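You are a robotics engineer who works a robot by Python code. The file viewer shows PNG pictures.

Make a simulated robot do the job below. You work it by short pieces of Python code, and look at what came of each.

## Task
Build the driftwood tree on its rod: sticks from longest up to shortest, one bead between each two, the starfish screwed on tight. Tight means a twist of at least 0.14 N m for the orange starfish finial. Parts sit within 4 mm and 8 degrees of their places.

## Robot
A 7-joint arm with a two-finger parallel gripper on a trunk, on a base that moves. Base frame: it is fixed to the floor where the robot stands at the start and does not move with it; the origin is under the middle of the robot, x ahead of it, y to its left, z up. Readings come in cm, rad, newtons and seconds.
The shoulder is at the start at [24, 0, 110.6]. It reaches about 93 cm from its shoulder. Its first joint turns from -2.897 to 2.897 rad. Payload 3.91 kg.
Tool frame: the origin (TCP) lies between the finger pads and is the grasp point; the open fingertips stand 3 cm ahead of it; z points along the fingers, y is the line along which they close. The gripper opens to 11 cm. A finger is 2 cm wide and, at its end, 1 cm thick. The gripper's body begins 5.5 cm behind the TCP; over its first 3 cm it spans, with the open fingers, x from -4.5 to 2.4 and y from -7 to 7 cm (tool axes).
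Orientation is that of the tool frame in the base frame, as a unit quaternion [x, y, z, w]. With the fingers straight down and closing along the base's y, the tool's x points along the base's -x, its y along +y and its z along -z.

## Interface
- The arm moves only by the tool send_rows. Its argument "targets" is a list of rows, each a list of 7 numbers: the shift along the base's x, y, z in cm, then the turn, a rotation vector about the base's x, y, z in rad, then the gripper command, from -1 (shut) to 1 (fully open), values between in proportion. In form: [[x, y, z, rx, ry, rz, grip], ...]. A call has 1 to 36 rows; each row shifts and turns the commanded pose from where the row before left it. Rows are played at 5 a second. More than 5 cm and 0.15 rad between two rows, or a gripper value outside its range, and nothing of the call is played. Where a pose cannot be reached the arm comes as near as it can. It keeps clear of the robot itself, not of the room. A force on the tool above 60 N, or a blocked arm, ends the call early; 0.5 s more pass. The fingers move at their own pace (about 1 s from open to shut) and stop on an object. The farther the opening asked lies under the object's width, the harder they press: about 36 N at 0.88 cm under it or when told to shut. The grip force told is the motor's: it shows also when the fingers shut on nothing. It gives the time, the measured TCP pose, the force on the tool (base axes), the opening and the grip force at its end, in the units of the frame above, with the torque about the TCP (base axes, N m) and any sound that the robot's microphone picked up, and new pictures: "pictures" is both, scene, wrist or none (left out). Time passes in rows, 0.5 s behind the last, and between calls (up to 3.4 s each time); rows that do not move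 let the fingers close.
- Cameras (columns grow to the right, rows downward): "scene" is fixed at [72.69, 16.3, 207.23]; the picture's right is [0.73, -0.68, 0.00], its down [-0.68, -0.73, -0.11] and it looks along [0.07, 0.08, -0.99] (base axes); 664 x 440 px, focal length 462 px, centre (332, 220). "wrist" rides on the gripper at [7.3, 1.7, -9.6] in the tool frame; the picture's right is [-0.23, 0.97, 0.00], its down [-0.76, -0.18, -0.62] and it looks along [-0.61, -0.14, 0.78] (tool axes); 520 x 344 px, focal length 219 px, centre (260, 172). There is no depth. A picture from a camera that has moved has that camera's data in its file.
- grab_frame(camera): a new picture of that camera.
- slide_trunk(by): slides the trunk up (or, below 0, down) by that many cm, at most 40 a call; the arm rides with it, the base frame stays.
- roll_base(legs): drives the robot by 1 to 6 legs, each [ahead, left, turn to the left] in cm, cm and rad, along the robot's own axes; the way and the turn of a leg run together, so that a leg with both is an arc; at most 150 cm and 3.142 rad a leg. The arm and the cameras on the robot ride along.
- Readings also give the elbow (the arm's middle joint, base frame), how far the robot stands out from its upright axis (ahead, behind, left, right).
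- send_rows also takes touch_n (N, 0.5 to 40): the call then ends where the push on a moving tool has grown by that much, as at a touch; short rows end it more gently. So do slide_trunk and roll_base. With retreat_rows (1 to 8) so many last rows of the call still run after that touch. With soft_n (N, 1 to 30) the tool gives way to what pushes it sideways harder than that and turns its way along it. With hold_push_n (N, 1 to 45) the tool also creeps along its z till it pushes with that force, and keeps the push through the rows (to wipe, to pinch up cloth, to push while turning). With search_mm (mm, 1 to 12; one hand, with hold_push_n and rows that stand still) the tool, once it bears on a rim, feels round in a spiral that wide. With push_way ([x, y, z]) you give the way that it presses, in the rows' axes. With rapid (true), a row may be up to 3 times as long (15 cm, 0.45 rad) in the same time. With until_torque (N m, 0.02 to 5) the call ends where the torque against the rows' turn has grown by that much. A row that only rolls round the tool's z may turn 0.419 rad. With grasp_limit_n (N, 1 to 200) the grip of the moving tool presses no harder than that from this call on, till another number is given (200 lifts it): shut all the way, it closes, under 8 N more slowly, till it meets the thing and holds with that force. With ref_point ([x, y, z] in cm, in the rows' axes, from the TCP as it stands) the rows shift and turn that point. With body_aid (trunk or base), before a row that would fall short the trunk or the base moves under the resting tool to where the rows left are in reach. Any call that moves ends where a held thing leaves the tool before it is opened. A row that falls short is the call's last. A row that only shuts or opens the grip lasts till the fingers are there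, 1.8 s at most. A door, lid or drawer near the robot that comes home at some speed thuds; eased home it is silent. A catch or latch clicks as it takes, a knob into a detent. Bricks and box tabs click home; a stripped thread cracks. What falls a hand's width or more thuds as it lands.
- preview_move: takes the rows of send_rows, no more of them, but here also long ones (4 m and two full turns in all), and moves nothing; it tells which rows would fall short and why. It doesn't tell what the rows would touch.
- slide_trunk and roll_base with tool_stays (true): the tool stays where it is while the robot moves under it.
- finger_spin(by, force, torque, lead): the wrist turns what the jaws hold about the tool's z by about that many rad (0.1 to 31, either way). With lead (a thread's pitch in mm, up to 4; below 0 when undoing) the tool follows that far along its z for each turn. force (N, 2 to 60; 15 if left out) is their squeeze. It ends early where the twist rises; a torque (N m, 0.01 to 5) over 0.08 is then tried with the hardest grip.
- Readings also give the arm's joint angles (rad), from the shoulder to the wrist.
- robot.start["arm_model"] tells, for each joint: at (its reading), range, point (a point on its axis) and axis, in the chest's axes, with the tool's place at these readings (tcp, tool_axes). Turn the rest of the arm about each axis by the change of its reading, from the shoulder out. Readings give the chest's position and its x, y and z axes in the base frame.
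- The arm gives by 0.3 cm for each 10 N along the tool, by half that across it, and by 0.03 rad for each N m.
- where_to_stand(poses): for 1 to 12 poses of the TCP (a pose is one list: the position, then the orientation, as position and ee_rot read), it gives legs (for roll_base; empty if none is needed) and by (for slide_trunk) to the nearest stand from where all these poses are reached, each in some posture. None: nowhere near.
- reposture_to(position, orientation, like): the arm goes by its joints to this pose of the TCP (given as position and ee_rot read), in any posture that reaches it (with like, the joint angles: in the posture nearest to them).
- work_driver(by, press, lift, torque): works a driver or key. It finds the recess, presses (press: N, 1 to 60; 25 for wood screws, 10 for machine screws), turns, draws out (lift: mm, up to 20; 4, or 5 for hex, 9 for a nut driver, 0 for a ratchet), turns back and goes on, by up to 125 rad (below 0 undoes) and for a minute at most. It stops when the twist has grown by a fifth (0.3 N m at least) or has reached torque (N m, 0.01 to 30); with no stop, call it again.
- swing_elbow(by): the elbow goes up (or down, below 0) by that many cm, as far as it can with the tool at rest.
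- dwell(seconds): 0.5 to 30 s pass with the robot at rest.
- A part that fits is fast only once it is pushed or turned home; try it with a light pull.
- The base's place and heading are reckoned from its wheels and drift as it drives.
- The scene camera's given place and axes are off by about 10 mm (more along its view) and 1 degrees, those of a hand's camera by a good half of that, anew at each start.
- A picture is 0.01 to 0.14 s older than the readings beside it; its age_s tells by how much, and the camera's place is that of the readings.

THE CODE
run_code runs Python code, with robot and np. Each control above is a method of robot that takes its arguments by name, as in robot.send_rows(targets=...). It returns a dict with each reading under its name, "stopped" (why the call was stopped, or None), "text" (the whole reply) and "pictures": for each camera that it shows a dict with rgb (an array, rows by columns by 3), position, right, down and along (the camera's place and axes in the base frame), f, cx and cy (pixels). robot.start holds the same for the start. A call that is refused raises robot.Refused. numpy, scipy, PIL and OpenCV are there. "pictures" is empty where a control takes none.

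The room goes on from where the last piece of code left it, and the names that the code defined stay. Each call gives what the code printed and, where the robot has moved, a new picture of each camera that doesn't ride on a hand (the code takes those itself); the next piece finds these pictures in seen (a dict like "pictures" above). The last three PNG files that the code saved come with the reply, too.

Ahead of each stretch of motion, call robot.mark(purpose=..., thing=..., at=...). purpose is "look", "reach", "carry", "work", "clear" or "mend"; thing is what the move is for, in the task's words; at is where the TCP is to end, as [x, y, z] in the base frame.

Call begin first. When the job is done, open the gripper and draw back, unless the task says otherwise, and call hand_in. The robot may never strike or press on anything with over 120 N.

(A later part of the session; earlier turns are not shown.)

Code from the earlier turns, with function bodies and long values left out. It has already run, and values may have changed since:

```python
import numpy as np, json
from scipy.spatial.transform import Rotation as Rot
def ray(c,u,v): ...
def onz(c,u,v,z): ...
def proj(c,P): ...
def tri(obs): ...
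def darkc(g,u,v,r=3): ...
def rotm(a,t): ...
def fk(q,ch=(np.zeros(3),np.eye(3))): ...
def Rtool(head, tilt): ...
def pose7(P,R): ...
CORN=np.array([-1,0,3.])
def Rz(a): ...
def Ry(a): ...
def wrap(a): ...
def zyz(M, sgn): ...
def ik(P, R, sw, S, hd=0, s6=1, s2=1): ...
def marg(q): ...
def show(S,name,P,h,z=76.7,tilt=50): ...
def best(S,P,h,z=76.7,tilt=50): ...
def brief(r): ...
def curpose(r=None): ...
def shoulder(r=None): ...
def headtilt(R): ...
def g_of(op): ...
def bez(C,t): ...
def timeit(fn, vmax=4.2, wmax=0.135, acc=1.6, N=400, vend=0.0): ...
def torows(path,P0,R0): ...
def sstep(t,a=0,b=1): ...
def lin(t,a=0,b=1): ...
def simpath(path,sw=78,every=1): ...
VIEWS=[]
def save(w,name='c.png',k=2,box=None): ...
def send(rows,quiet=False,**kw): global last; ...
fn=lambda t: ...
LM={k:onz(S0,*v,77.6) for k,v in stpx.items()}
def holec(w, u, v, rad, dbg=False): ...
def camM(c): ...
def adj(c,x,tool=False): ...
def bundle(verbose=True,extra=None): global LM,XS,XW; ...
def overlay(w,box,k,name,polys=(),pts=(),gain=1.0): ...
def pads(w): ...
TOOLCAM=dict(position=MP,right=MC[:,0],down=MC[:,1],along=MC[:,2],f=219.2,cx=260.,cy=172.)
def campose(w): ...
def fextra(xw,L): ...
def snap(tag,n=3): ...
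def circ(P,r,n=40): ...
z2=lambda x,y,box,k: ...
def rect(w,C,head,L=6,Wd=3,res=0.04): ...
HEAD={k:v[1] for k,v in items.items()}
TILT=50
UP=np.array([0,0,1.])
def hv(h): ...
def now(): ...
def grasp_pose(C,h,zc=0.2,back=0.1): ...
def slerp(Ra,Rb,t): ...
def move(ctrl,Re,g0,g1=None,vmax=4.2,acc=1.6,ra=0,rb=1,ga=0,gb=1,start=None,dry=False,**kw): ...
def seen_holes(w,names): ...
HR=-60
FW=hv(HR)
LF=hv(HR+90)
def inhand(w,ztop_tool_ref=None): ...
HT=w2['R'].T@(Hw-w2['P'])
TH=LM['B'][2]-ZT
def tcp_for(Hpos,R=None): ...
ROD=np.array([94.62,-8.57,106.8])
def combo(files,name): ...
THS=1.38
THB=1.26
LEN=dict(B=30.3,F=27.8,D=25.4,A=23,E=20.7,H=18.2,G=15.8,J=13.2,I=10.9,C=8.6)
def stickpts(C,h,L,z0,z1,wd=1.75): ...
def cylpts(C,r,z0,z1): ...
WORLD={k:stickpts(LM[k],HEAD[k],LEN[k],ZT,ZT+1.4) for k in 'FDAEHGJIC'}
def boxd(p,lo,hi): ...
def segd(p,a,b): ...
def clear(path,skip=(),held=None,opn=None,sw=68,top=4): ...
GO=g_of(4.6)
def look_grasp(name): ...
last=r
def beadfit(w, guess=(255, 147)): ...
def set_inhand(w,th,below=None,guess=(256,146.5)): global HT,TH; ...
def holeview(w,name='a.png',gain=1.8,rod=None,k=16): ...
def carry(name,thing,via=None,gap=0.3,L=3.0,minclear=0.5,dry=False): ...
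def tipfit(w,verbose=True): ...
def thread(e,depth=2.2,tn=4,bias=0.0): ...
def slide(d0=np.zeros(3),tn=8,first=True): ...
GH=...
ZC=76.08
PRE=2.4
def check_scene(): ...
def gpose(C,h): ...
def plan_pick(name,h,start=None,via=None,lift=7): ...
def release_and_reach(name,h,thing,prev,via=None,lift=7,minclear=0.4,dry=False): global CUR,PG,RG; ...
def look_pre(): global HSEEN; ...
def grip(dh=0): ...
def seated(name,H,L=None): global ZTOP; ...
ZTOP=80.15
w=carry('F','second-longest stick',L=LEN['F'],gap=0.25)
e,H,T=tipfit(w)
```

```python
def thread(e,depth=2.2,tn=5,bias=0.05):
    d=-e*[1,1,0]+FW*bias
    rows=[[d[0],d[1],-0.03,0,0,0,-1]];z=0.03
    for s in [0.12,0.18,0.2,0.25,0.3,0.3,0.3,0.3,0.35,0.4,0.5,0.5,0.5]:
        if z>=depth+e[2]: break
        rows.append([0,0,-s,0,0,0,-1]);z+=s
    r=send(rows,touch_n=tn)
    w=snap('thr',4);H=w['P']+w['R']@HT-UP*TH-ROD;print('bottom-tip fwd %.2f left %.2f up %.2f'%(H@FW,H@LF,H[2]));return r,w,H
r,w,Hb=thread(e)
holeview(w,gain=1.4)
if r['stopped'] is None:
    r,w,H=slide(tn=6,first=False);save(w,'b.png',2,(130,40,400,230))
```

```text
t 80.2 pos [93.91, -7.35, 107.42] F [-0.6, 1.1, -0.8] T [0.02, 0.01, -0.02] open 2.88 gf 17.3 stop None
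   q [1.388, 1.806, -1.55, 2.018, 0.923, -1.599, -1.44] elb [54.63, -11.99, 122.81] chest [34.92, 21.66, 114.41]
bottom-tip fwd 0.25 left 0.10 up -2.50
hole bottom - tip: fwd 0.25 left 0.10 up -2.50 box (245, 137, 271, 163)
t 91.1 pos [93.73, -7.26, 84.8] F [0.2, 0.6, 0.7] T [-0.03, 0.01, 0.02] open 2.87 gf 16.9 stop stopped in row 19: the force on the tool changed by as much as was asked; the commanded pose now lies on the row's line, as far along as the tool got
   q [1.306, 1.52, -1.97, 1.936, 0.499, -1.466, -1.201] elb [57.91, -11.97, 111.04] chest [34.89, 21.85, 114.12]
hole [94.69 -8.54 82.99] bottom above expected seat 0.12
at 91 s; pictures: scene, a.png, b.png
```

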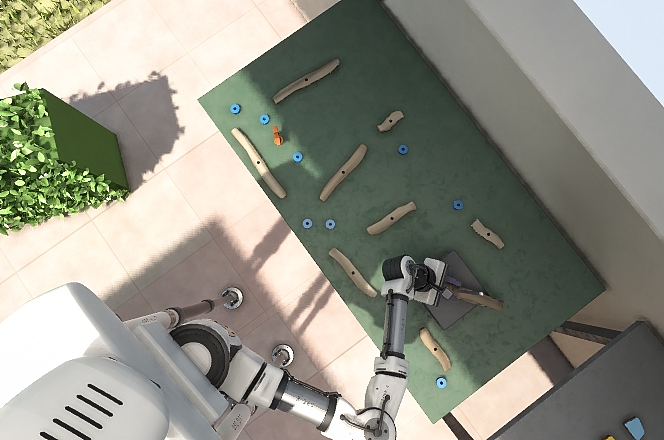

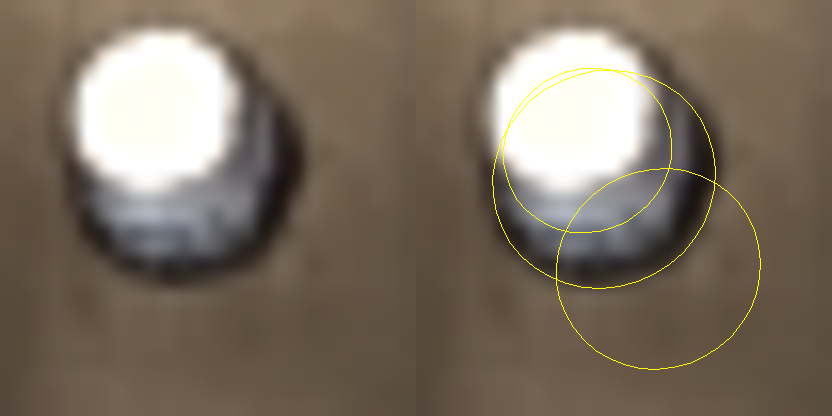

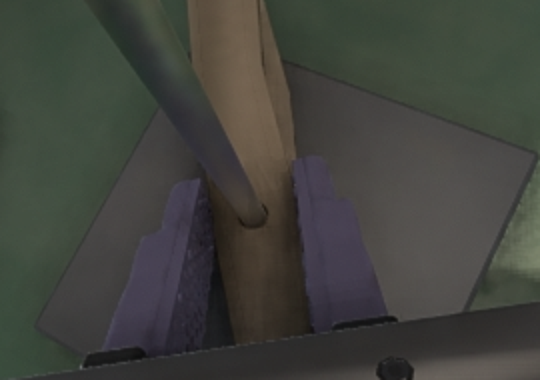

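```python
seated('F',H)
import io,contextlib
def bead_options(name,hs=range(-80,41,15)):
    out=[]
    for h in hs:
        Pg,Rg=gpose(LM[name],h)
        with contextlib.redirect_stdout(io.StringIO()) as f: m=clear([(Pg+UP*3,Rg,GO),(Pg,Rg,GO)],skip=(name,),top=1)
        k=ik(Pg,Rg,70,shoulder(),s6=-1)
        out.append('%d:%s m%.2f'%(h,f.getvalue().split('clear: ')[1].split('@')[0],-9 if k is None else marg(k[0]).min()))
    print(name,' | '.join(out))
for n in ['b0','b1','b2','b3','b4','b5','b6','b8']: bead_options(n)
```

```text
stack top 82.83
b0 -80:D/finger 2.9 m-9.00 | -65:D/finger 2.2 m-9.00 | -50:D/finger 1.9 m-9.00 | -35:D/finger 2.1 m0.30 | -20:D/finger 1.8 m0.38 | -5:D/finger 1.0 m0.48 | 10:D/finger 1.3 m0.47 | 25:D/body 1.8 m0.45 | 40:D/body 1.8 m0.44
b1 -80:b0/body 2.0 m-9.00 | -65:b0/body 2.0 m0.16 | -50:D/body 1.8 m0.22 | -35:fin/finger 1.7 m0.29 | -20:fin/finger 1.4 m0.38 | -5:fin/finger 1.3 m0.46 | 10:fin/body 0.3 m0.44 | 25:fin/body 0.0 m0.42 | 40:fin/finger 0.0 m0.42
b2 -80:fin/finger 0.0 m0.08 | -65:fin/finger 0.0 m0.13 | -50:fin/finger 0.0 m0.18 | -35:fin/finger 0.0 m0.24 | -20:fin/finger 0.0 m0.33 | -5:fin/finger 0.0 m0.38 | 10:fin/finger 0.1 m0.35 | 25:fin/finger 0.7 m0.33 | 40:fin/finger 1.1 m0.33
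b3 -80:C/body 1.8 m-9.00 | -65:C/body 1.8 m0.47 | -50:C/body 1.8 m0.52 | -35:E/body 2.2 m0.50 | -20:E/body 1.9 m0.48 | -5:E/body 1.8 m0.47 | 10:E/body 2.0 m0.47 | 25:C/finger 3.7 m0.47 | 40:C/finger 3.9 m-0.11
b4 -80:D/body 2.0 m0.11 | -65:D/body 1.8 m0.11 | -50:D/body 1.9 m0.10 | -35:D/body 2.3 m0.11 | -20:b5/finger 3.2 m0.15 | -5:b5/finger 2.4 m0.07 | 10:b5/finger 1.9 m0.03 | 25:b5/finger 1.7 m0.03 | 40:b5/finger 1.8 m0.08
b5 -80:b4/finger 1.8 m0.11 | -65:E/finger 1.4 m0.12 | -50:E/finger 1.5 m0.14 | -35:b4/body 2.1 m0.18 | -20:b4/finger 2.2 m0.17 | -5:b4/finger 1.6 m0.12 | 10:b4/finger 1.1 m0.10 | 25:b4/finger 0.9 m0.13 | 40:b4/finger 1.5 m0.19
b6 -80:G/body 2.3 m0.53 | -65:G/body 2.4 m0.52 | -50:G/body 3.2 m0.50 | -35:I/finger 3.0 m0.49 | -20:I/finger 2.8 m0.48 | -5:plate/body 2.0 m0.48 | 10:G/body 2.1 m0.49 | 25:rod/wrist 0.2 m0.43 | 40:rod/arm -2.0 m0.20
b8 -80:J/finger 0.3 m0.40 | -65:J/finger 0.0 m0.39 | -50:J/finger 0.0 m0.39 | -35:J/finger 0.0 m0.40 | -20:J/finger 0.2 m0.42 | -5:J/finger 0.8 m0.45 | 10:J/finger 1.3 m0.27 | 25:J/finger 2.0 m0.20 | 40:J/finger 2.6 m0.21
at 91 s; pictures: none, as the robot has not moved
```

```python
def fetch(name,h,thing,prev,via=None,cvia=None,lift=7):
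    w=release_and_reach(name,h,thing,prev,via=via,lift=lift)
    if not w['ok'] or last['stopped']:
        save(w,'b.png',2);print('CHECK');return None
    w=grip()
    if not 2.3<last['opening']<3.3:
        save(w,'b.png',2);print('CHECK grip');return None
    w=carry(name,thing,L=LEN.get(name,2.8),gap=0.25,via=cvia)
    return tipfit(w)[0]
ZC=76.04
e=fetch('b6',-50,'bead','second-longest stick',via=[[102,6,93]])
```

```text
scene check (hidden or moved): []
clear: tF/finger 0.7@0, tb7/finger 1.3@0, rod/finger 1.6@1, tF/body 2.2@0, tB/finger 2.3@0 | rows 15
opened 4.55 None []
t 94.8 pos [112.56, 7.71, 81.02] F [0.3, -0.7, 0.2] T [0.0, -0.02, -0.02] open 4.55 gf 0.0 stop None
   q [0.712, 1.386, -1.873, 1.33, 0.559, -1.34, -1.33] elb [73.72, 1.29, 106.51] chest [34.91, 21.7, 114.2]
hole px [261.55 157.73] dia 0.90 contrast 58 | vs LM [ 0.11 -0.02] | pose err [ 0.12 -0.11 -0.18] [-50.1  49.5]
t 97.6 pos [112.6, 7.76, 79.08] F [0.9, 0.5, 0.0] T [0.0, -0.03, 0.02] open 2.42 gf 17.5 stop None
   q [0.7, 1.353, -1.892, 1.3, 0.52, -1.312, -1.312] elb [73.9, 1.94, 105.22] chest [34.91, 21.7, 114.2]
corner z 76.18
in hand px [257.35 148.9 ] r 6.87 HT [-0.48 -0.    2.37] below 0.46
clear: rod/held 1.9@16, rod/finger 2.5@16, G/body 3.7@0, I/finger 4.0@0 | rows 17
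t 102.5 pos [93.72, -7.19, 110.43] F [0.6, 0.0, -0.4] T [-0.01, 0.01, -0.02] open 2.41 gf 17.6 stop None
   q [1.388, 1.782, -1.457, 2.007, 0.934, -1.669, -1.51] elb [54.75, -12.23, 122.12] chest [34.91, 21.7, 114.22]
hole bottom - tip: fwd -0.06 left -0.03 up 0.27 box (246, 138, 272, 164)
fit: hole shift [-0.    0.01] tip shift [0.06 0.01] dth -0.08 cost 239 => hole-tip fwd -0.11 left -0.03 up 0.27
at 103 s; pictures: scene, a.png
```

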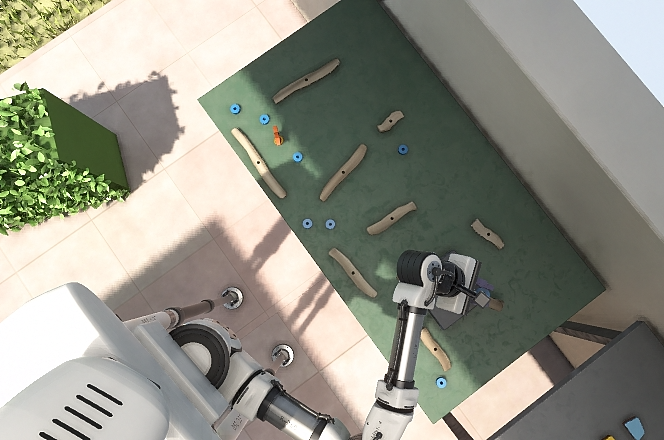

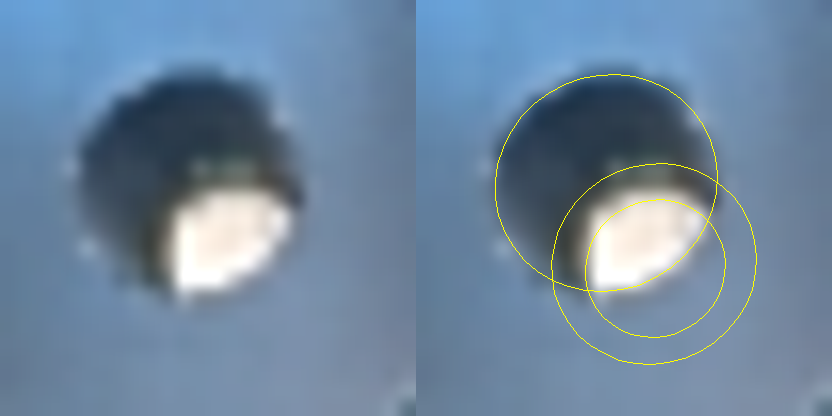

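```python
w=VIEWS[-1];wh=VIEWS[-2];print(w['tag'],wh['tag'])
for i,x in enumerate((wh,w)):
    Hw=x['P']+x['R']@HT
    overlay(x,(226,120,292,186),8,'t%d.png'%i,[circ(Hw,1.36),circ(Hw-UP*TH,1.36)],gain=1.5)
combo(['t0.png','t1.png'],'a.png')
```

```text
overb6 holdb6
at 103 s; pictures: a.png
```

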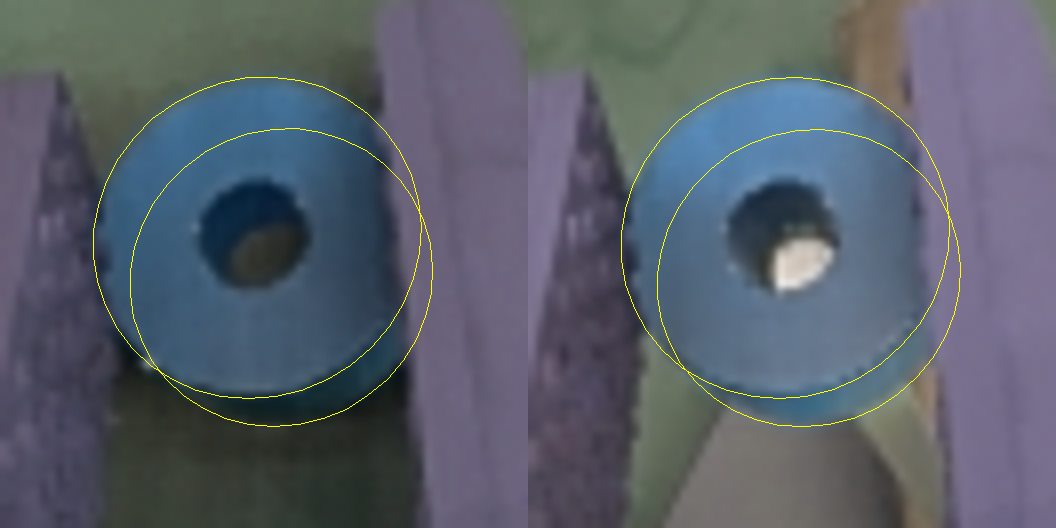

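```python
def now():
    w=robot.grab_frame(camera='wrist')['pictures']['wrist'];P,R=campose(w)
    Pr=np.array(last['position'])-[0,0,0.13]
    return ((P+Pr)/2 if np.linalg.norm(P-Pr)<0.6 else P),R
def put(name,e,bias=0.03):
    global H
    r,w,Hb=thread(e,bias=bias)
    d0=np.zeros(3)
    if r['stopped'] is not None:
        holeview(w,gain=1.4);tipfit(w);print('STOPPED while threading');return False
    r,w,H=slide(tn=6,first=False);save(w,'b.png',2,(130,40,400,230))
    if r['stopped'] is None or abs(H[2]-TH-ZTOP-0.2)>0.45: print('CHECK seat');return False
    seated(name,H);return True
put('b6',e)
```

```text
t 105.1 pos [93.78, -7.32, 107.57] F [-1.0, -0.9, -0.6] T [0.0, 0.03, -0.01] open 2.41 gf 17.7 stop None
   q [1.386, 1.745, -1.506, 2.018, 0.883, -1.651, -1.484] elb [55.06, -12.56, 120.6] chest [34.91, 21.7, 114.22]
bottom-tip fwd 0.06 left -0.04 up -2.34
t 109.6 pos [93.89, -7.34, 98.8] F [-0.4, 0.0, 0.7] T [-0.01, 0.04, -0.01] open 2.41 gf 17.6 stop stopped in row 6: the force on the tool changed by as much as was asked; the commanded pose now lies on the row's line, as far along as the tool got
   q [1.37, 1.649, -1.676, 2.032, 0.73, -1.595, -1.386] elb [56.0, -12.74, 116.51] chest [34.88, 21.6, 113.91]
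hole [94.76 -8.55 96.86] bottom above expected seat 12.76
CHECK seat
at 110 s; pictures: scene, b.png
```

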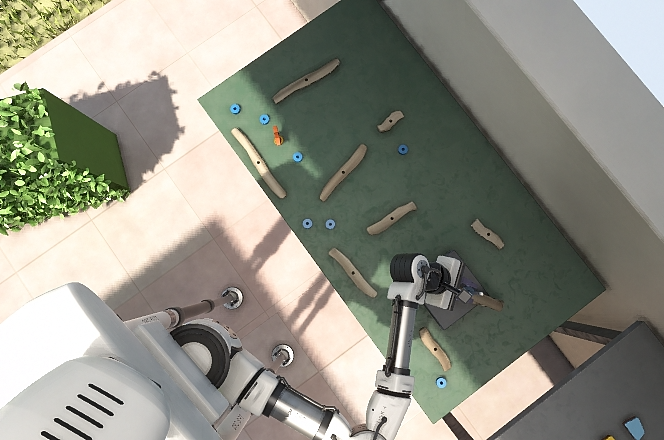

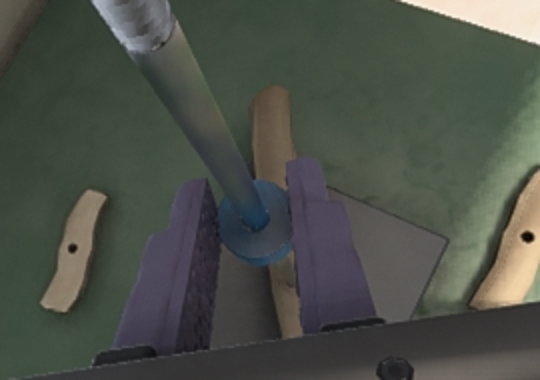

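```python
r,w,H=slide(tn=8,first=False);save(w,'b.png',2,(130,40,400,230))
```

```text
t 116.0 pos [93.85, -7.39, 86.53] F [-0.8, -0.1, 2.4] T [-0.02, 0.0, 0.01] open 2.41 gf 17.4 stop stopped in row 12: the force on the tool changed by as much as was asked; the commanded pose now lies on the row's line, as far along as the tool got
   q [1.333, 1.482, -1.897, 1.955, 0.487, -1.511, -1.274] elb [56.8, -12.12, 109.67] chest [34.86, 21.61, 113.91]
hole [94.67 -8.6  84.59] bottom above expected seat 0.50
at 116 s; pictures: scene, b.png
```

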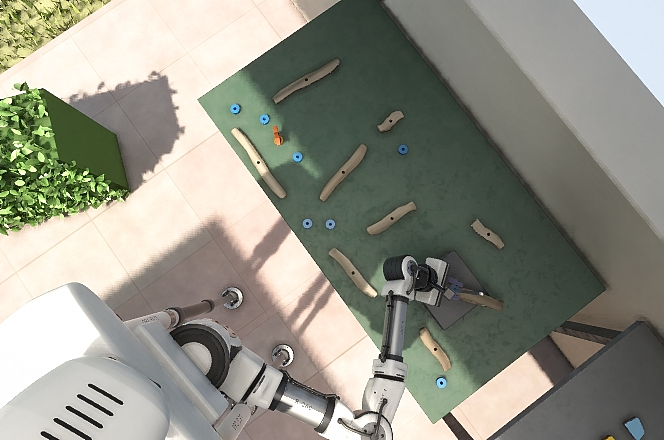

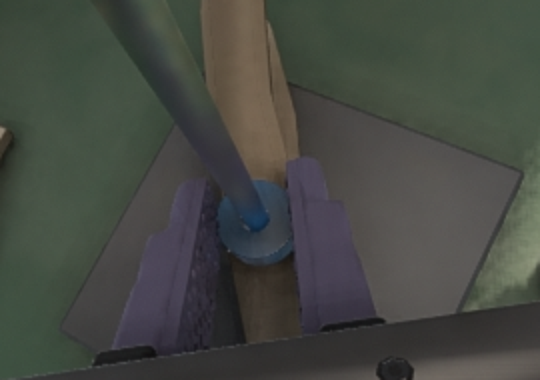

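```python
ZTOP=83.05;seated('b6',H)
S=shoulder()
for n,hs in (('D',(GH['D'],GH['D']-180)),('H',(GH['H'],GH['H']+180)),('J',(GH['J'],GH['J']+180)),('I',(GH['I'],))):
  for h in hs:
    Pg,Rg=gpose(LM[n],h)
    print(n,round(h),[(sw,None if ik(Pg,Rg,sw,S,s6=-1) is None else ik(Pg,Rg,sw,S,s6=-1)[0][4:].round(2).tolist()) for sw in (50,65,80,90)])
release_and_reach('D',GH['D'],'third stick','bead',via=[[88,10,100],[80,38,98]],dry=True)
release_and_reach('D',GH['D']-180,'third stick','bead',via=[[88,10,100],[80,38,98]],dry=True)
```

```text
stack top 84.35
D 82 [(50, [-0.53, -0.33, -1.03]), (65, [0.08, -0.27, -1.8]), (80, [0.62, -0.36, -2.5]), (90, [0.8, -0.46, -2.79])]
D -98 [(50, [2.03, -1.81, 0.0]), (65, [1.82, -1.93, 0.05]), (80, [1.6, -2.06, 0.07]), (90, [1.45, -2.15, 0.07])]
H -93 [(50, [1.37, -1.61, 0.08]), (65, [1.23, -1.83, 0.02]), (80, [1.06, -2.04, -0.08]), (90, [0.93, -2.17, -0.18])]
H 87 [(50, [2.84, -0.73, 1.05]), (65, [2.5, -0.83, 1.32]), (80, [2.23, -0.98, 1.51]), (90, [2.08, -1.1, 1.61])]
J -94 [(50, [0.86, -1.41, -0.59]), (65, [0.72, -1.56, -0.74]), (80, [0.55, -1.69, -0.91]), (90, [0.43, -1.75, -1.03])]
J 86 [(50, [2.8, -1.66, 0.76]), (65, [2.56, -1.7, 0.83]), (80, [2.32, -1.75, 0.9]), (90, [2.17, -1.8, 0.94])]
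I -80 [(50, [1.2, -1.22, -1.18]), (65, [0.96, -1.3, -1.22]), (80, [0.73, -1.36, -1.28]), (90, [0.57, -1.4, -1.32])]
scene check (hidden or moved): []
clear: tb6/finger 0.9@0, tF/finger 1.4@0, rod/finger 1.9@0, fin/finger 2.2@25, tb7/finger 2.7@0 | rows 29
would fall short: row 11, 12, 13, 14, 15, 16, 17, 18, 19, 20, 21, 22 (row 11: joint 4 at its end (1 is at the shoulder); short by 2.5 cm and 0.122 rad; another posture of the arm reaches the last pose; with body_aid the robot looks for a place from which the rows are in reach)
scene check (hidden or moved): []
clear: tb6/finger 0.9@0, fin/body 1.0@24, tF/finger 1.4@0, rod/finger 1.9@0, b1/body 2.0@24 | rows 25
every row is in reach
at 116 s; pictures: scene
```

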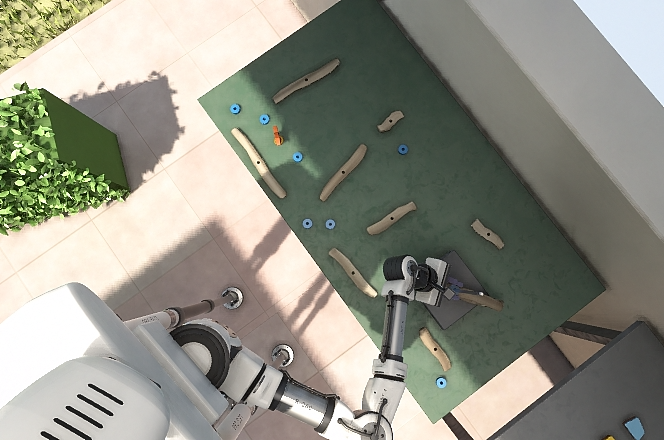

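```python
tc=adj(TOOLCAM,XW)
for uv in ((81,238),(432,187),(39,298),(486,248)):
    o,d=ray(tc,*uv);print((o+d*(2.4-o[0])/d[0]).round(1),end=' ')
GH['D']-=180;HEAD['D']-=180
w=release_and_reach('D',GH['D'],'third stick','bead',via=[[88,10,98],[80,42,100]],lift=8)
save(w,'a.png',2)
```

```text
[ 2.4 -5.1 -5.5] [ 2.4  5.3 -5.6] [ 2.4 -5.1 -7.3] [ 2.4  5.3 -7.3] scene check (hidden or moved): []
clear: tb6/finger 0.9@0, fin/body 1.0@24, tF/finger 1.4@0, rod/finger 1.9@0, b1/body 2.0@24 | rows 25
opened 4.63 None []
t 122.0 pos [79.49, 56.01, 81.05] F [-0.3, -0.4, 0.3] T [-0.02, -0.05, 0.0] open 4.63 gf 0.0 stop None
   q [-0.456, 1.567, -2.171, 1.112, 1.915, -1.897, 0.058] elb [75.86, 40.55, 112.07] chest [34.89, 21.6, 113.94]
hole px [261.7  153.37] dia 0.88 contrast 142 | vs LM [ 0.15 -0.32] | pose err [ 0.17 -0.07  0.  ] [-98.3  49.3]
at 122 s; pictures: scene, a.png
```

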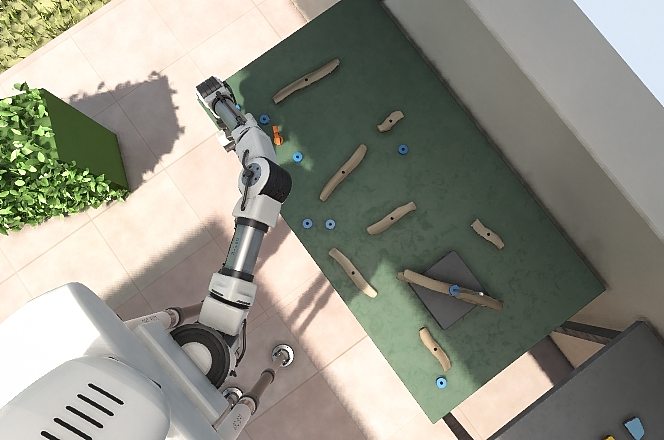

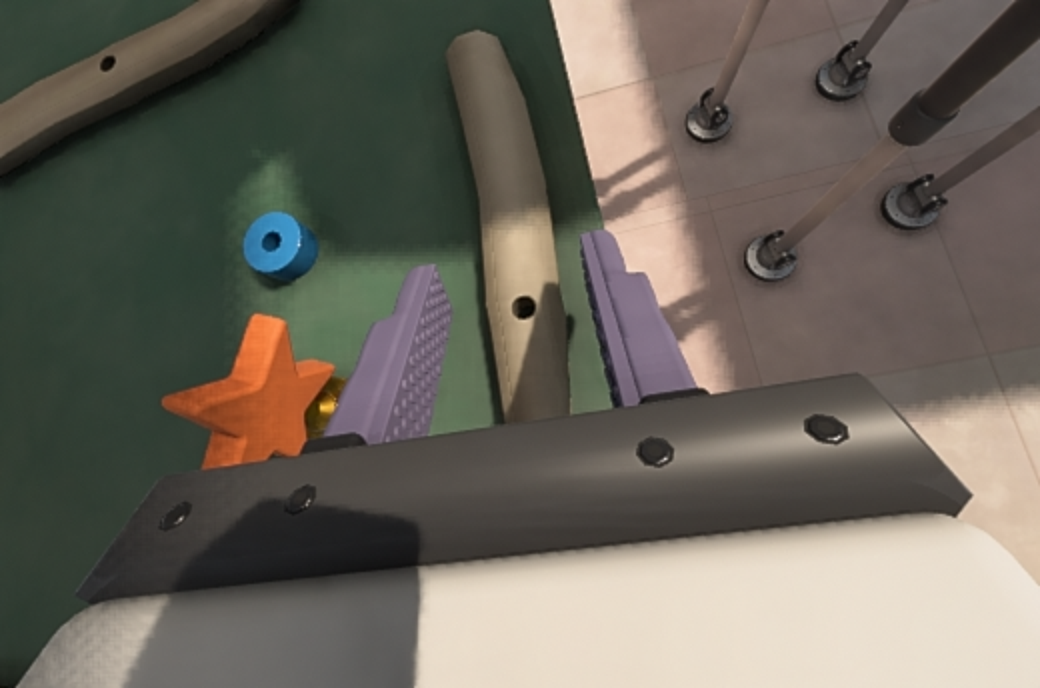

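```python
WFIN1=w
w=grip()
w=carry('D','third stick',L=LEN['D'],gap=0.25)
e,H,T=tipfit(w)
```

```text
t 124.4 pos [79.72, 55.71, 78.8] F [0.3, -0.9, -0.3] T [-0.02, -0.02, -0.02] open 2.87 gf 18.0 stop None
   q [-0.469, 1.518, -2.182, 1.059, 1.892, -1.892, 0.047] elb [75.28, 40.57, 109.93] chest [34.88, 21.6, 113.94]
corner z 76.13
in hand px [256.79 148.92] r 6.86 HT [-0.38 -0.02  2.22] below 0.41
clear: fin/body 0.8@0, rod/held 1.9@25, rod/finger 2.5@25, b1/body 2.5@0 | rows 26
t 130.9 pos [93.98, -7.3, 110.26] F [0.4, 0.8, 0.4] T [0.01, 0.0, 0.0] open 2.87 gf 17.5 stop None
   q [1.391, 1.895, -1.522, 1.993, 1.018, -1.578, -1.457] elb [54.67, -10.95, 125.45] chest [34.94, 21.63, 113.81]
hole bottom - tip: fwd -0.05 left 0.11 up 0.31 box (246, 138, 272, 164)
fit: hole shift [-0.02  0.02] tip shift [-0.02 -0.03] dth 0.04 cost 243 => hole-tip fwd -0.05 left 0.16 up 0.31
at 131 s; pictures: scene, a.png
```

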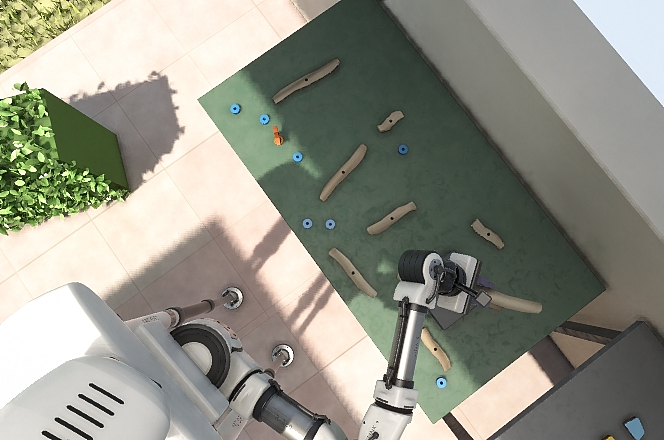

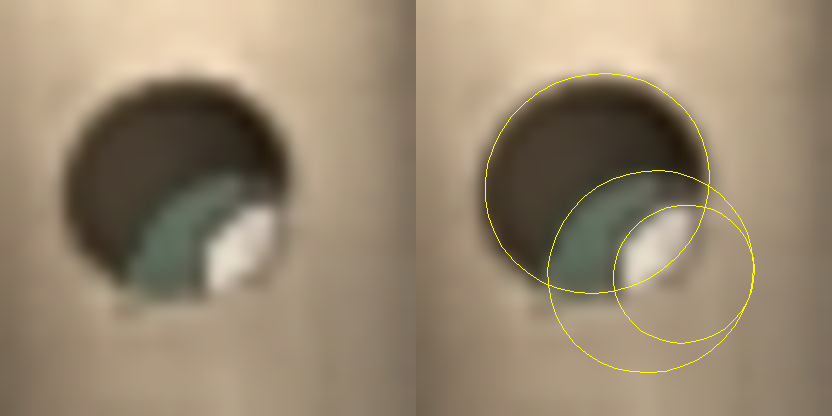

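```python
def put(name,e,bias=0.03):
    global H
    r,w,Hb=thread(e,bias=bias)
    if r['stopped'] is not None:
        holeview(w,gain=1.4);tipfit(w);print('STOPPED while threading');return False
    return down(name)
def down(name,d0=np.zeros(3),first=False):
    global H
    r,w,H=slide(d0,tn=8,first=first);save(w,'b.png',2,(130,40,400,230))
    if r['stopped'] is None or abs(H[2]-TH-ZTOP-0.2)>0.45: print('CHECK seat');return False
    seated(name,H);return True
put('D',e)
```

```text
t 133.6 pos [94.03, -7.34, 107.6] F [0.5, -0.3, -1.4] T [-0.05, -0.03, -0.02] open 2.87 gf 16.9 stop None
   q [1.388, 1.859, -1.571, 2.012, 0.963, -1.566, -1.424] elb [54.98, -11.52, 123.99] chest [34.95, 21.63, 113.81]
bottom-tip fwd 0.17 left 0.02 up -2.47
t 143.7 pos [93.95, -7.37, 87.65] F [-0.9, 0.2, 1.0] T [-0.02, -0.02, -0.02] open 2.87 gf 17.5 stop stopped in row 19: the force on the tool changed by as much as was asked; the commanded pose now lies on the row's line, as far along as the tool got
   q [1.307, 1.597, -1.943, 1.967, 0.576, -1.466, -1.201] elb [57.71, -12.2, 113.6] chest [34.94, 21.63, 113.78]
hole [94.51 -8.7  85.81] bottom above expected seat 0.08
stack top 85.67
at 144 s; pictures: scene, b.png
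```

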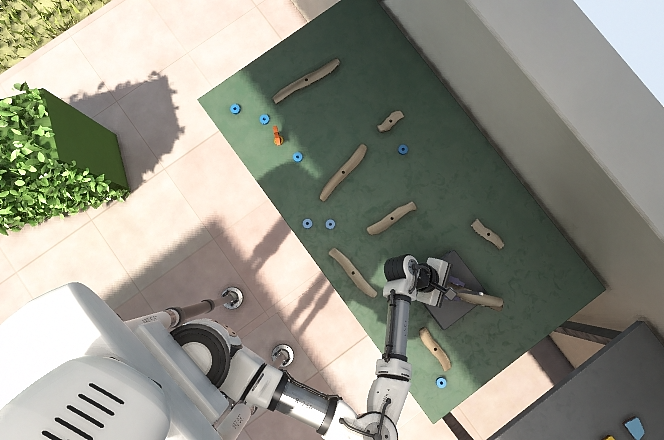

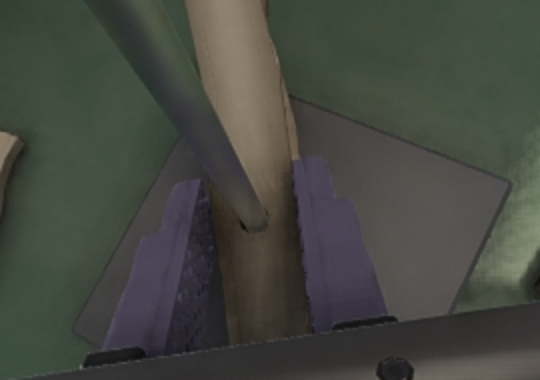

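```python
ZTOP=85.78
def seated(name,H,L=None):
    global ZTOP
    z0=ZTOP;ZTOP=ZTOP+1.41+0.3*np.clip(H[2]-0.05-1.41-ZTOP,-0.3,0.3)
    WORLD['t'+name]=cylpts(ROD,1.4,z0,ZTOP) if name[0]=='b' else stickpts(ROD,HR-(GH[name]-HEAD[name]),LEN[name],z0,ZTOP,1.6)
    print('stack top',round(ZTOP,2))
ZC=76.0
e=fetch('b3',-50,'bead','third stick',via=[[100,14,95]])
```

```text
scene check (hidden or moved): []
clear: tD/finger 0.6@1, tb6/finger 1.1@0, rod/finger 1.6@1, C/body 1.8@18, tD/body 2.1@0 | rows 19
opened 4.56 None []
t 148.2 pos [112.19, 30.34, 81.08] F [0.8, -0.7, -0.4] T [0.01, 0.0, 0.01] open 4.56 gf 0.0 stop None
   q [0.255, 1.368, -1.833, 1.175, 0.651, -1.559, -1.164] elb [79.79, 16.44, 105.56] chest [34.97, 21.66, 113.96]
hole px [264.43 156.45] dia 0.91 contrast 57 | vs LM [-0.04 -0.1 ] | pose err [ 0.08  0.01 -0.12] [-49.8  49.8]
t 150.9 pos [112.03, 30.3, 78.71] F [0.3, -0.5, -0.7] T [-0.01, 0.0, 0.02] open 2.6 gf 17.3 stop None
   q [0.241, 1.333, -1.843, 1.136, 0.63, -1.538, -1.148] elb [79.31, 16.9, 104.46] chest [34.96, 21.66, 113.96]
corner z 75.95
in hand px [256.42 146.63] r 6.93 HT [-0.25 -0.01  2.29] below 0.23
clear: rod/held 1.8@20, C/body 2.2@0, rod/finger 2.3@20, E/body 2.6@0 | rows 21
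t 156.3 pos [93.79, -7.25, 110.09] F [0.1, -0.1, -0.7] T [0.03, 0.01, -0.01] open 2.6 gf 17.0 stop None
   q [1.395, 1.801, -1.464, 2.005, 0.953, -1.642, -1.503] elb [54.88, -12.07, 122.6] chest [34.96, 21.66, 113.93]
hole bottom - tip: fwd 0.04 left 0.09 up 0.33 box (245, 136, 271, 162)
fit: hole shift [0. 0.] tip shift [0.   0.06] dth -0.09 cost 176 => hole-tip fwd 0.04 left 0.03 up 0.33
at 156 s; pictures: scene, a.png
```

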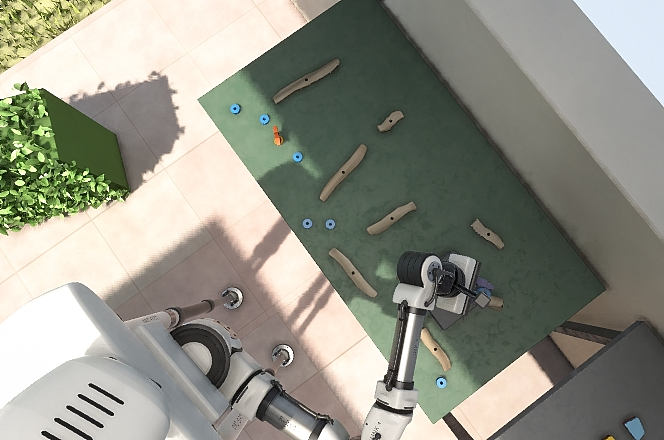

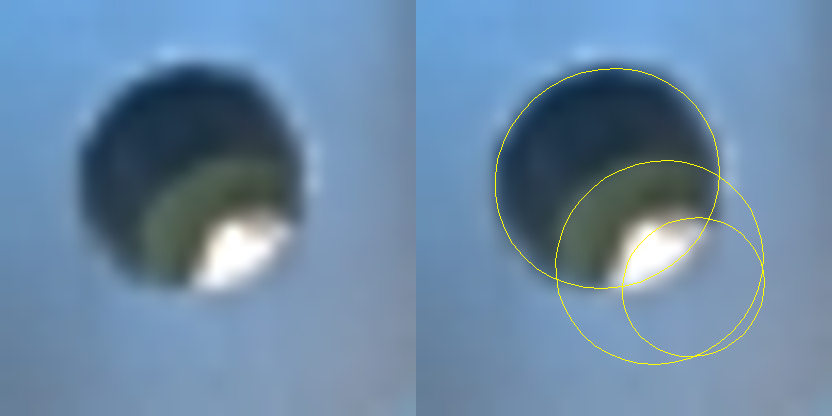

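```python
_clear=clear
def clear(path,skip=(),held=None,opn=None,sw=84,top=4): return _clear(path,skip,held,opn,sw,top)
if put('b3',e):
    e=fetch('A',GH['A'],'fourth stick','bead',via=[[98,25,99]],lift=8)
```

```text
t 159.0 pos [93.69, -7.11, 107.52] F [-0.7, 0.1, -0.6] T [-0.01, 0.01, -0.03] open 2.6 gf 17.7 stop None
   q [1.393, 1.768, -1.511, 2.026, 0.902, -1.63, -1.47] elb [54.81, -12.21, 121.11] chest [34.96, 21.66, 113.94]
bottom-tip fwd -0.08 left -0.05 up -2.22
t 164.5 pos [93.65, -7.16, 95.83] F [2.0, -2.8, 0.3] T [-0.05, -0.02, 0.01] open 2.6 gf 17.5 stop stopped in row 7: the force on the tool changed by as much as was asked; the commanded pose now lies on the row's line, as far along as the tool got
   q [1.37, 1.634, -1.737, 2.037, 0.688, -1.56, -1.342] elb [55.71, -12.6, 115.39] chest [34.99, 21.7, 113.74]
hole [94.58 -8.57 94.24] bottom above expected seat 7.20
CHECK seat
at 165 s; pictures: scene, b.png
```

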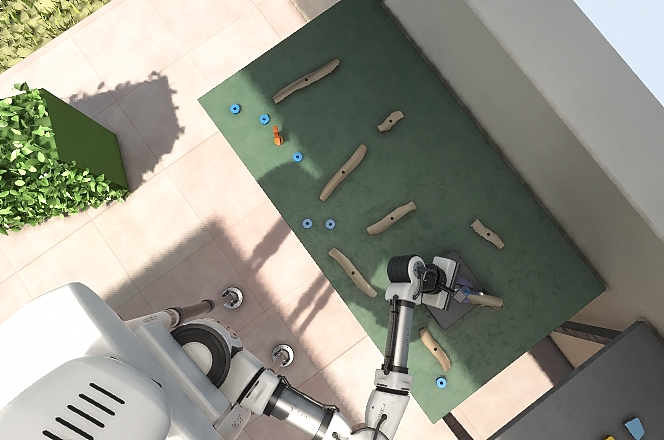

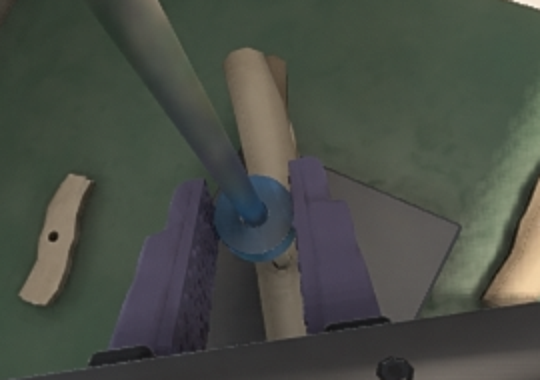

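```python
def slide(d0=np.zeros(3),tn=8,first=False,fb=0.0):
    P0,Rc=now();Hn=P0+Rc@HT;dz=Hn[2]-TH-ZTOP
    rows=[];z=0
    if np.any(d0): rows+=[[d0[0],d0[1],-0.1,0,0,0,-1]];z=0.1
    rem=dz-z-0.75
    if rem>0.05:
        n=int(np.ceil(rem/2.0));k=min(n,4)
        rows+=[[*(FW[:2]*fb/k*(i<k)),-rem/n,0,0,0,-1] for i in range(n)];z+=rem
    rows+=[[0,0,-0.25,0,0,0,-1]]
    rows+=[[0,0,-0.13,0,0,0,-1]]*int(np.ceil((dz-z-0.25+0.7)/0.13))
    r=send([list(map(float,x)) for x in rows],touch_n=tn)
    w=snap('down',2);P,R=now();H=P+R@HT;print('hole',H,'bottom above expected seat %.2f'%(H[2]-TH-ZTOP));return r,w,H
def down(name,d0=np.zeros(3),fb=0.0):
    global H
    r,w,H=slide(d0,tn=8,fb=fb);save(w,'b.png',2,(130,40,400,230))
    if r['stopped'] is None or abs(H[2]-TH-ZTOP-0.2)>0.45: print('CHECK seat');return False
    seated(name,H);return True
def put(name,e,bias=0.03):
    r,w,Hb=thread(e,bias=bias)
    if r['stopped'] is not None:
        holeview(w,gain=1.4);tipfit(w);print('STOPPED while threading');return False
    return down(name,fb=float(np.clip(0.05-0.4*(Hb@FW),-0.03,0.1)))
if down('b3',FW*0.12):
    e=fetch('A',GH['A'],'fourth stick','bead',via=[[98,25,99]],lift=8)
```

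```text
t 169.5 pos [93.75, -7.32, 89.02] F [-0.2, -0.7, 3.3] T [-0.05, 0.01, 0.0] open 2.6 gf 17.3 stop stopped in row 14: the force on the tool changed by as much as was asked; the commanded pose now lies on the row's line, as far along as the tool got
   q [1.344, 1.539, -1.861, 1.986, 0.553, -1.515, -1.286] elb [56.57, -12.3, 111.4] chest [34.95, 21.72, 113.74]
hole [94.6  -8.67 87.25] bottom above expected seat 0.21
stack top 87.19
scene check (hidden or moved): []
clear: tb3/finger 0.8@0, tD/finger 1.1@0, rod/finger 1.7@1, fin/body 2.0@25, tb6/finger 2.3@0 | rows 26
opened 4.6 None []
t 175.6 pos [104.83, 64.27, 81.25] F [-0.7, 0.1, -0.3] T [0.02, -0.02, -0.03] open 4.6 gf 0.1 stop None
   q [-0.312, 1.415, -1.911, 0.983, 0.71, -1.307, -1.307] elb [77.56, 36.07, 107.08] chest [35.1, 21.66, 113.89]
hole px [265.08 156.2 ] dia 0.91 contrast 49 | vs LM [ 0.06 -0.14] | pose err [0.02 0.09 0.12] [-12.3  50.3]
t 178.3 pos [104.77, 63.91, 78.8] F [0.5, -0.3, 0.4] T [-0.02, 0.0, 0.01] open 2.87 gf 18.0 stop None
   q [-0.328, 1.361, -1.922, 0.927, 0.681, -1.255, -1.299] elb [76.96, 36.32, 106.0] chest [34.87, 21.73, 114.58]
corner z 75.84
in hand px [255.81 148.43] r 7.15 HT [-0.21 -0.04  2.03] below 0.15
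clear: rod/held 1.9@27, fin/body 1.9@0, rod/finger 2.2@27, fin/wrist 4.7@0 | rows 28
t 185.3 pos [94.13, -7.26, 109.8] F [-0.1, -0.3, -0.4] T [-0.02, 0.02, 0.0] open 2.87 gf 17.6 stop None
   q [1.386, 1.84, -1.518, 2.002, 0.965, -1.607, -1.461] elb [54.94, -11.79, 124.28] chest [34.87, 21.73, 114.57]
hole bottom - tip: fwd 0.04 left 0.33 up 0.09 box (245, 137, 271, 163)
fit: hole shift [ 0.   -0.01] tip shift [0.06 0.11] dth 0.04 cost 183 => hole-tip fwd -0.01 left 0.21 up 0.09
at 185 s; pictures: scene, b.png, a.png
```

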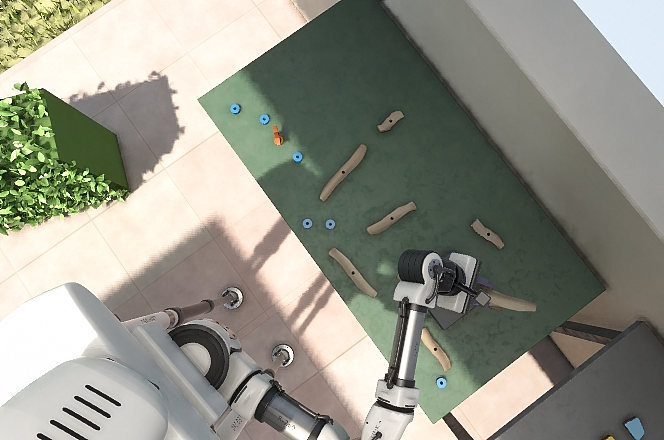

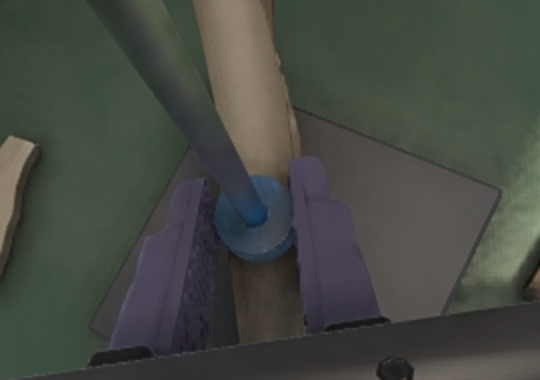

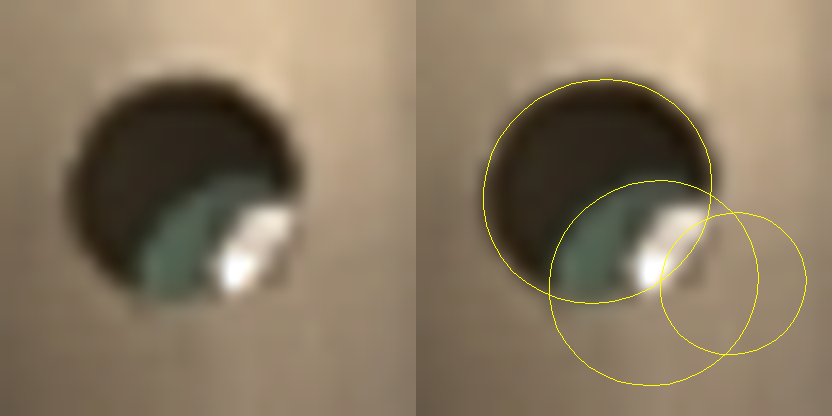

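```python
def thread(e,depth=2.2,tn=5,bias=0.05):
    d=-e*[1,1,0]+FW*bias
    rows=[[d[0],d[1],0,0,0,0,-1]];z=0
    for s in ([0.04] if (np.linalg.norm(d)>0.12 and e[2]<0.25) else [])+[0.12,0.18,0.2,0.25,0.3,0.3,0.3,0.3,0.35,0.4,0.5,0.5,0.5]:
        if z>=depth+e[2]: break
        rows.append([0,0,-s,0,0,0,-1]);z+=s
    r=send([list(map(float,x)) for x in rows],touch_n=tn)
    w=snap('thr',4);P,R=now();H=P+R@HT-UP*TH-ROD;print('bottom-tip fwd %.2f left %.2f up %.2f'%(H@FW,H@LF,H[2]));return r,w,H
if put('A',e):
    for n in ['b0','b1','b2','b4','b5']: bead_options(n,range(-65,56,15))
```

```text
t 187.9 pos [93.82, -7.34, 107.67] F [0.1, -0.2, 0.3] T [-0.02, 0.03, 0.01] open 2.87 gf 17.4 stop None
   q [1.386, 1.81, -1.559, 2.016, 0.92, -1.595, -1.436] elb [55.04, -11.72, 123.06] chest [34.87, 21.73, 114.57]
bottom-tip fwd 0.02 left -0.01 up -2.18
t 197.0 pos [93.86, -7.43, 90.2] F [-0.2, 1.0, 0.5] T [-0.01, -0.01, 0.02] open 2.87 gf 17.8 stop stopped in row 19: the force on the tool changed by as much as was asked; the commanded pose now lies on the row's line, as far along as the tool got
   q [1.328, 1.6, -1.883, 1.984, 0.604, -1.494, -1.251] elb [57.05, -12.16, 114.13] chest [35.01, 21.72, 114.17]
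hole [94.63 -8.67 88.65] bottom above expected seat 0.08
stack top 88.6
b0 -65:b1/finger 6.7 m-9.00 | -50:b1/finger 6.2 m-9.00 | -35:b1/finger 5.5 m0.30 | -20:b1/finger 4.8 m0.38 | -5:b1/finger 4.4 m0.48 | 10:b1/finger 4.3 m0.47 | 25:b1/finger 4.2 m0.45 | 40:b1/finger 3.5 m0.44 | 55:fin/body 3.1 m0.44
b1 -65:b0/body 1.9 m0.16 | -50:b0/body 1.9 m0.22 | -35:fin/finger 1.7 m0.29 | -20:fin/finger 1.4 m0.38 | -5:fin/finger 1.4 m0.46 | 10:fin/body 0.3 m0.44 | 25:fin/body 0.0 m0.42 | 40:fin/finger 0.0 m0.41 | 55:fin/finger 0.0 m0.42
b2 -65:fin/finger 0.0 m0.13 | -50:fin/finger 0.0 m0.18 | -35:fin/finger 0.0 m0.24 | -20:fin/finger 0.0 m0.33 | -5:fin/finger 0.0 m0.38 | 10:fin/finger 0.1 m0.35 | 25:fin/finger 0.7 m0.33 | 40:fin/finger 1.1 m0.33 | 55:fin/finger 1.1 m0.35
b4 -65:b5/finger 3.3 m0.11 | -50:b5/finger 4.0 m0.10 | -35:b5/finger 3.8 m0.11 | -20:b5/finger 3.2 m0.15 | -5:b5/finger 2.4 m0.07 | 10:b5/finger 1.9 m0.03 | 25:b5/finger 1.7 m0.03 | 40:H/body 1.8 m0.08 | 55:b5/finger 1.3 m0.15
b5 -65:E/finger 1.3 m0.12 | -50:E/finger 1.5 m0.14 | -35:b4/body 2.1 m0.18 | -20:b4/finger 2.2 m0.18 | -5:b4/finger 1.6 m0.12 | 10:b4/finger 1.0 m0.10 | 25:b4/finger 0.9 m0.13 | 40:b4/finger 1.5 m0.19 | 55:H/body 1.8 m0.26
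at 197 s; pictures: scene, b.png
```

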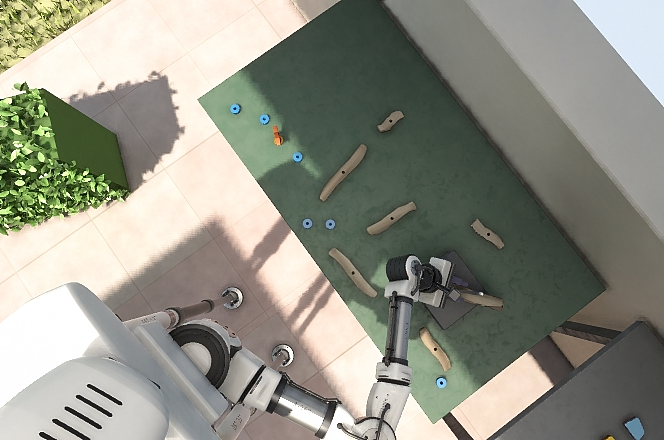

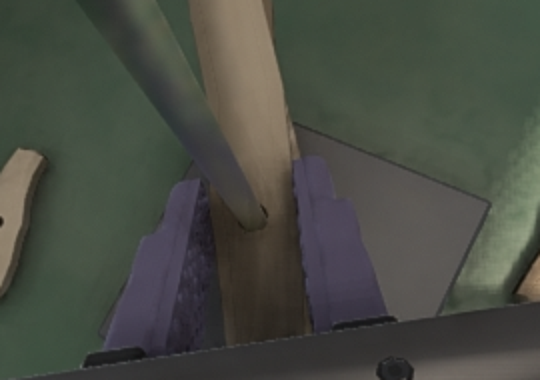

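```python
e=fetch('b4',-55,'bead','fourth stick',via=[[84,20,95]],lift=6,cvia=[[84,24,108]])
```

```text
scene check (hidden or moved): []
clear: tA/finger 0.6@0, tb3/finger 1.0@0, rod/finger 1.8@0, tA/body 1.8@0, tD/finger 2.1@0 | rows 19
opened 4.56 None []
t 201.7 pos [77.13, 33.09, 81.19] F [0.3, -0.5, 0.4] T [-0.01, -0.02, 0.01] open 4.56 gf 0.0 stop None
   q [0.099, 1.71, -2.283, 2.197, 1.218, -1.791, -0.014] elb [80.76, 21.09, 117.35] chest [35.1, 21.69, 114.36]
hole px [263.29 155.58] dia 0.91 contrast 65 | vs LM [ 0.12 -0.18] | pose err [ 0.11 -0.02 -0.01] [-55.1  50. ]
t 204.3 pos [77.16, 32.98, 78.84] F [-0.4, 0.5, -0.5] T [-0.03, -0.01, -0.03] open 2.52 gf 17.5 stop None
   q [0.087, 1.663, -2.321, 2.159, 1.176, -1.777, -0.005] elb [81.12, 21.33, 115.2] chest [35.1, 21.69, 114.37]
corner z 76.12
in hand px [256.79 148.9 ] r 6.91 HT [-0.44 -0.03  2.32] below 0.4
clear: rod/held 1.9@20, rod/finger 2.5@20, b5/finger 3.6@0, E/finger 5.0@0 | rows 21
t 209.8 pos [93.78, -7.29, 110.23] F [0.2, -0.3, 0.0] T [0.03, 0.0, 0.0] open 2.53 gf 21.4 stop None
   q [1.398, 1.854, -1.504, 2.002, 0.986, -1.599, -1.47] elb [54.4, -11.58, 124.6] chest [35.1, 21.69, 114.31]
hole bottom - tip: fwd 0.09 left -0.08 up 0.17 box (246, 138, 272, 164)
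fit: hole shift [-0.01 -0.  ] tip shift [ 0.04 -0.05] dth -0.15 cost 176 => hole-tip fwd 0.04 left -0.03 up 0.17
at 210 s; pictures: scene, a.png
```

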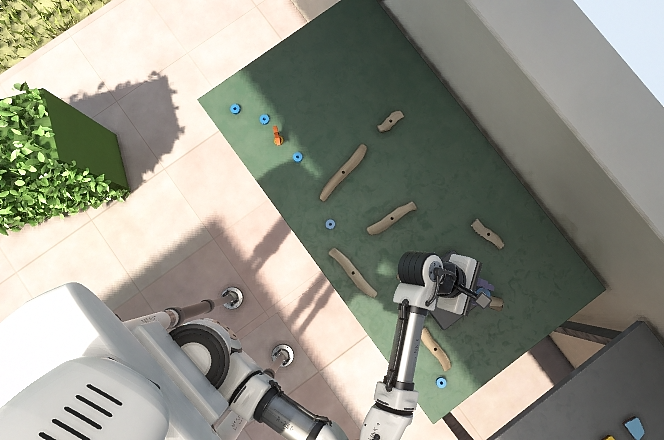

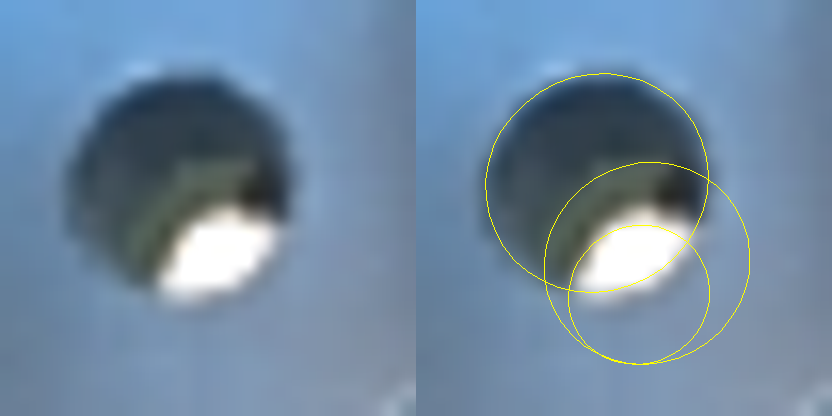

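```python
if put('b4',e):
    e=fetch('E',GH['E'],'fifth stick','bead',via=[[95,18,98]],lift=7)
```

```text
t 212.2 pos [93.83, -7.37, 108.84] F [0.7, -0.4, -0.3] T [-0.02, 0.02, -0.02] open 2.43 gf 18.1 stop stopped in row 10: the force on the tool changed by as much as was asked; the commanded pose now lies on the row's line, as far along as the tool got
   q [1.393, 1.833, -1.531, 2.012, 0.958, -1.595, -1.452] elb [54.71, -11.85, 123.71] chest [34.93, 21.67, 114.33]
bottom-tip fwd 0.06 left -0.08 up -1.17
hole bottom - tip: fwd 0.06 left -0.11 up -1.15 box (246, 138, 272, 164)
fit: hole shift [-0.06 -0.01] tip shift [ 0.11 -0.11] dth 0.01 cost 328 => hole-tip fwd -0.11 left -0.01 up -1.15
STOPPED while threading
at 212 s; pictures: scene, a.png
```

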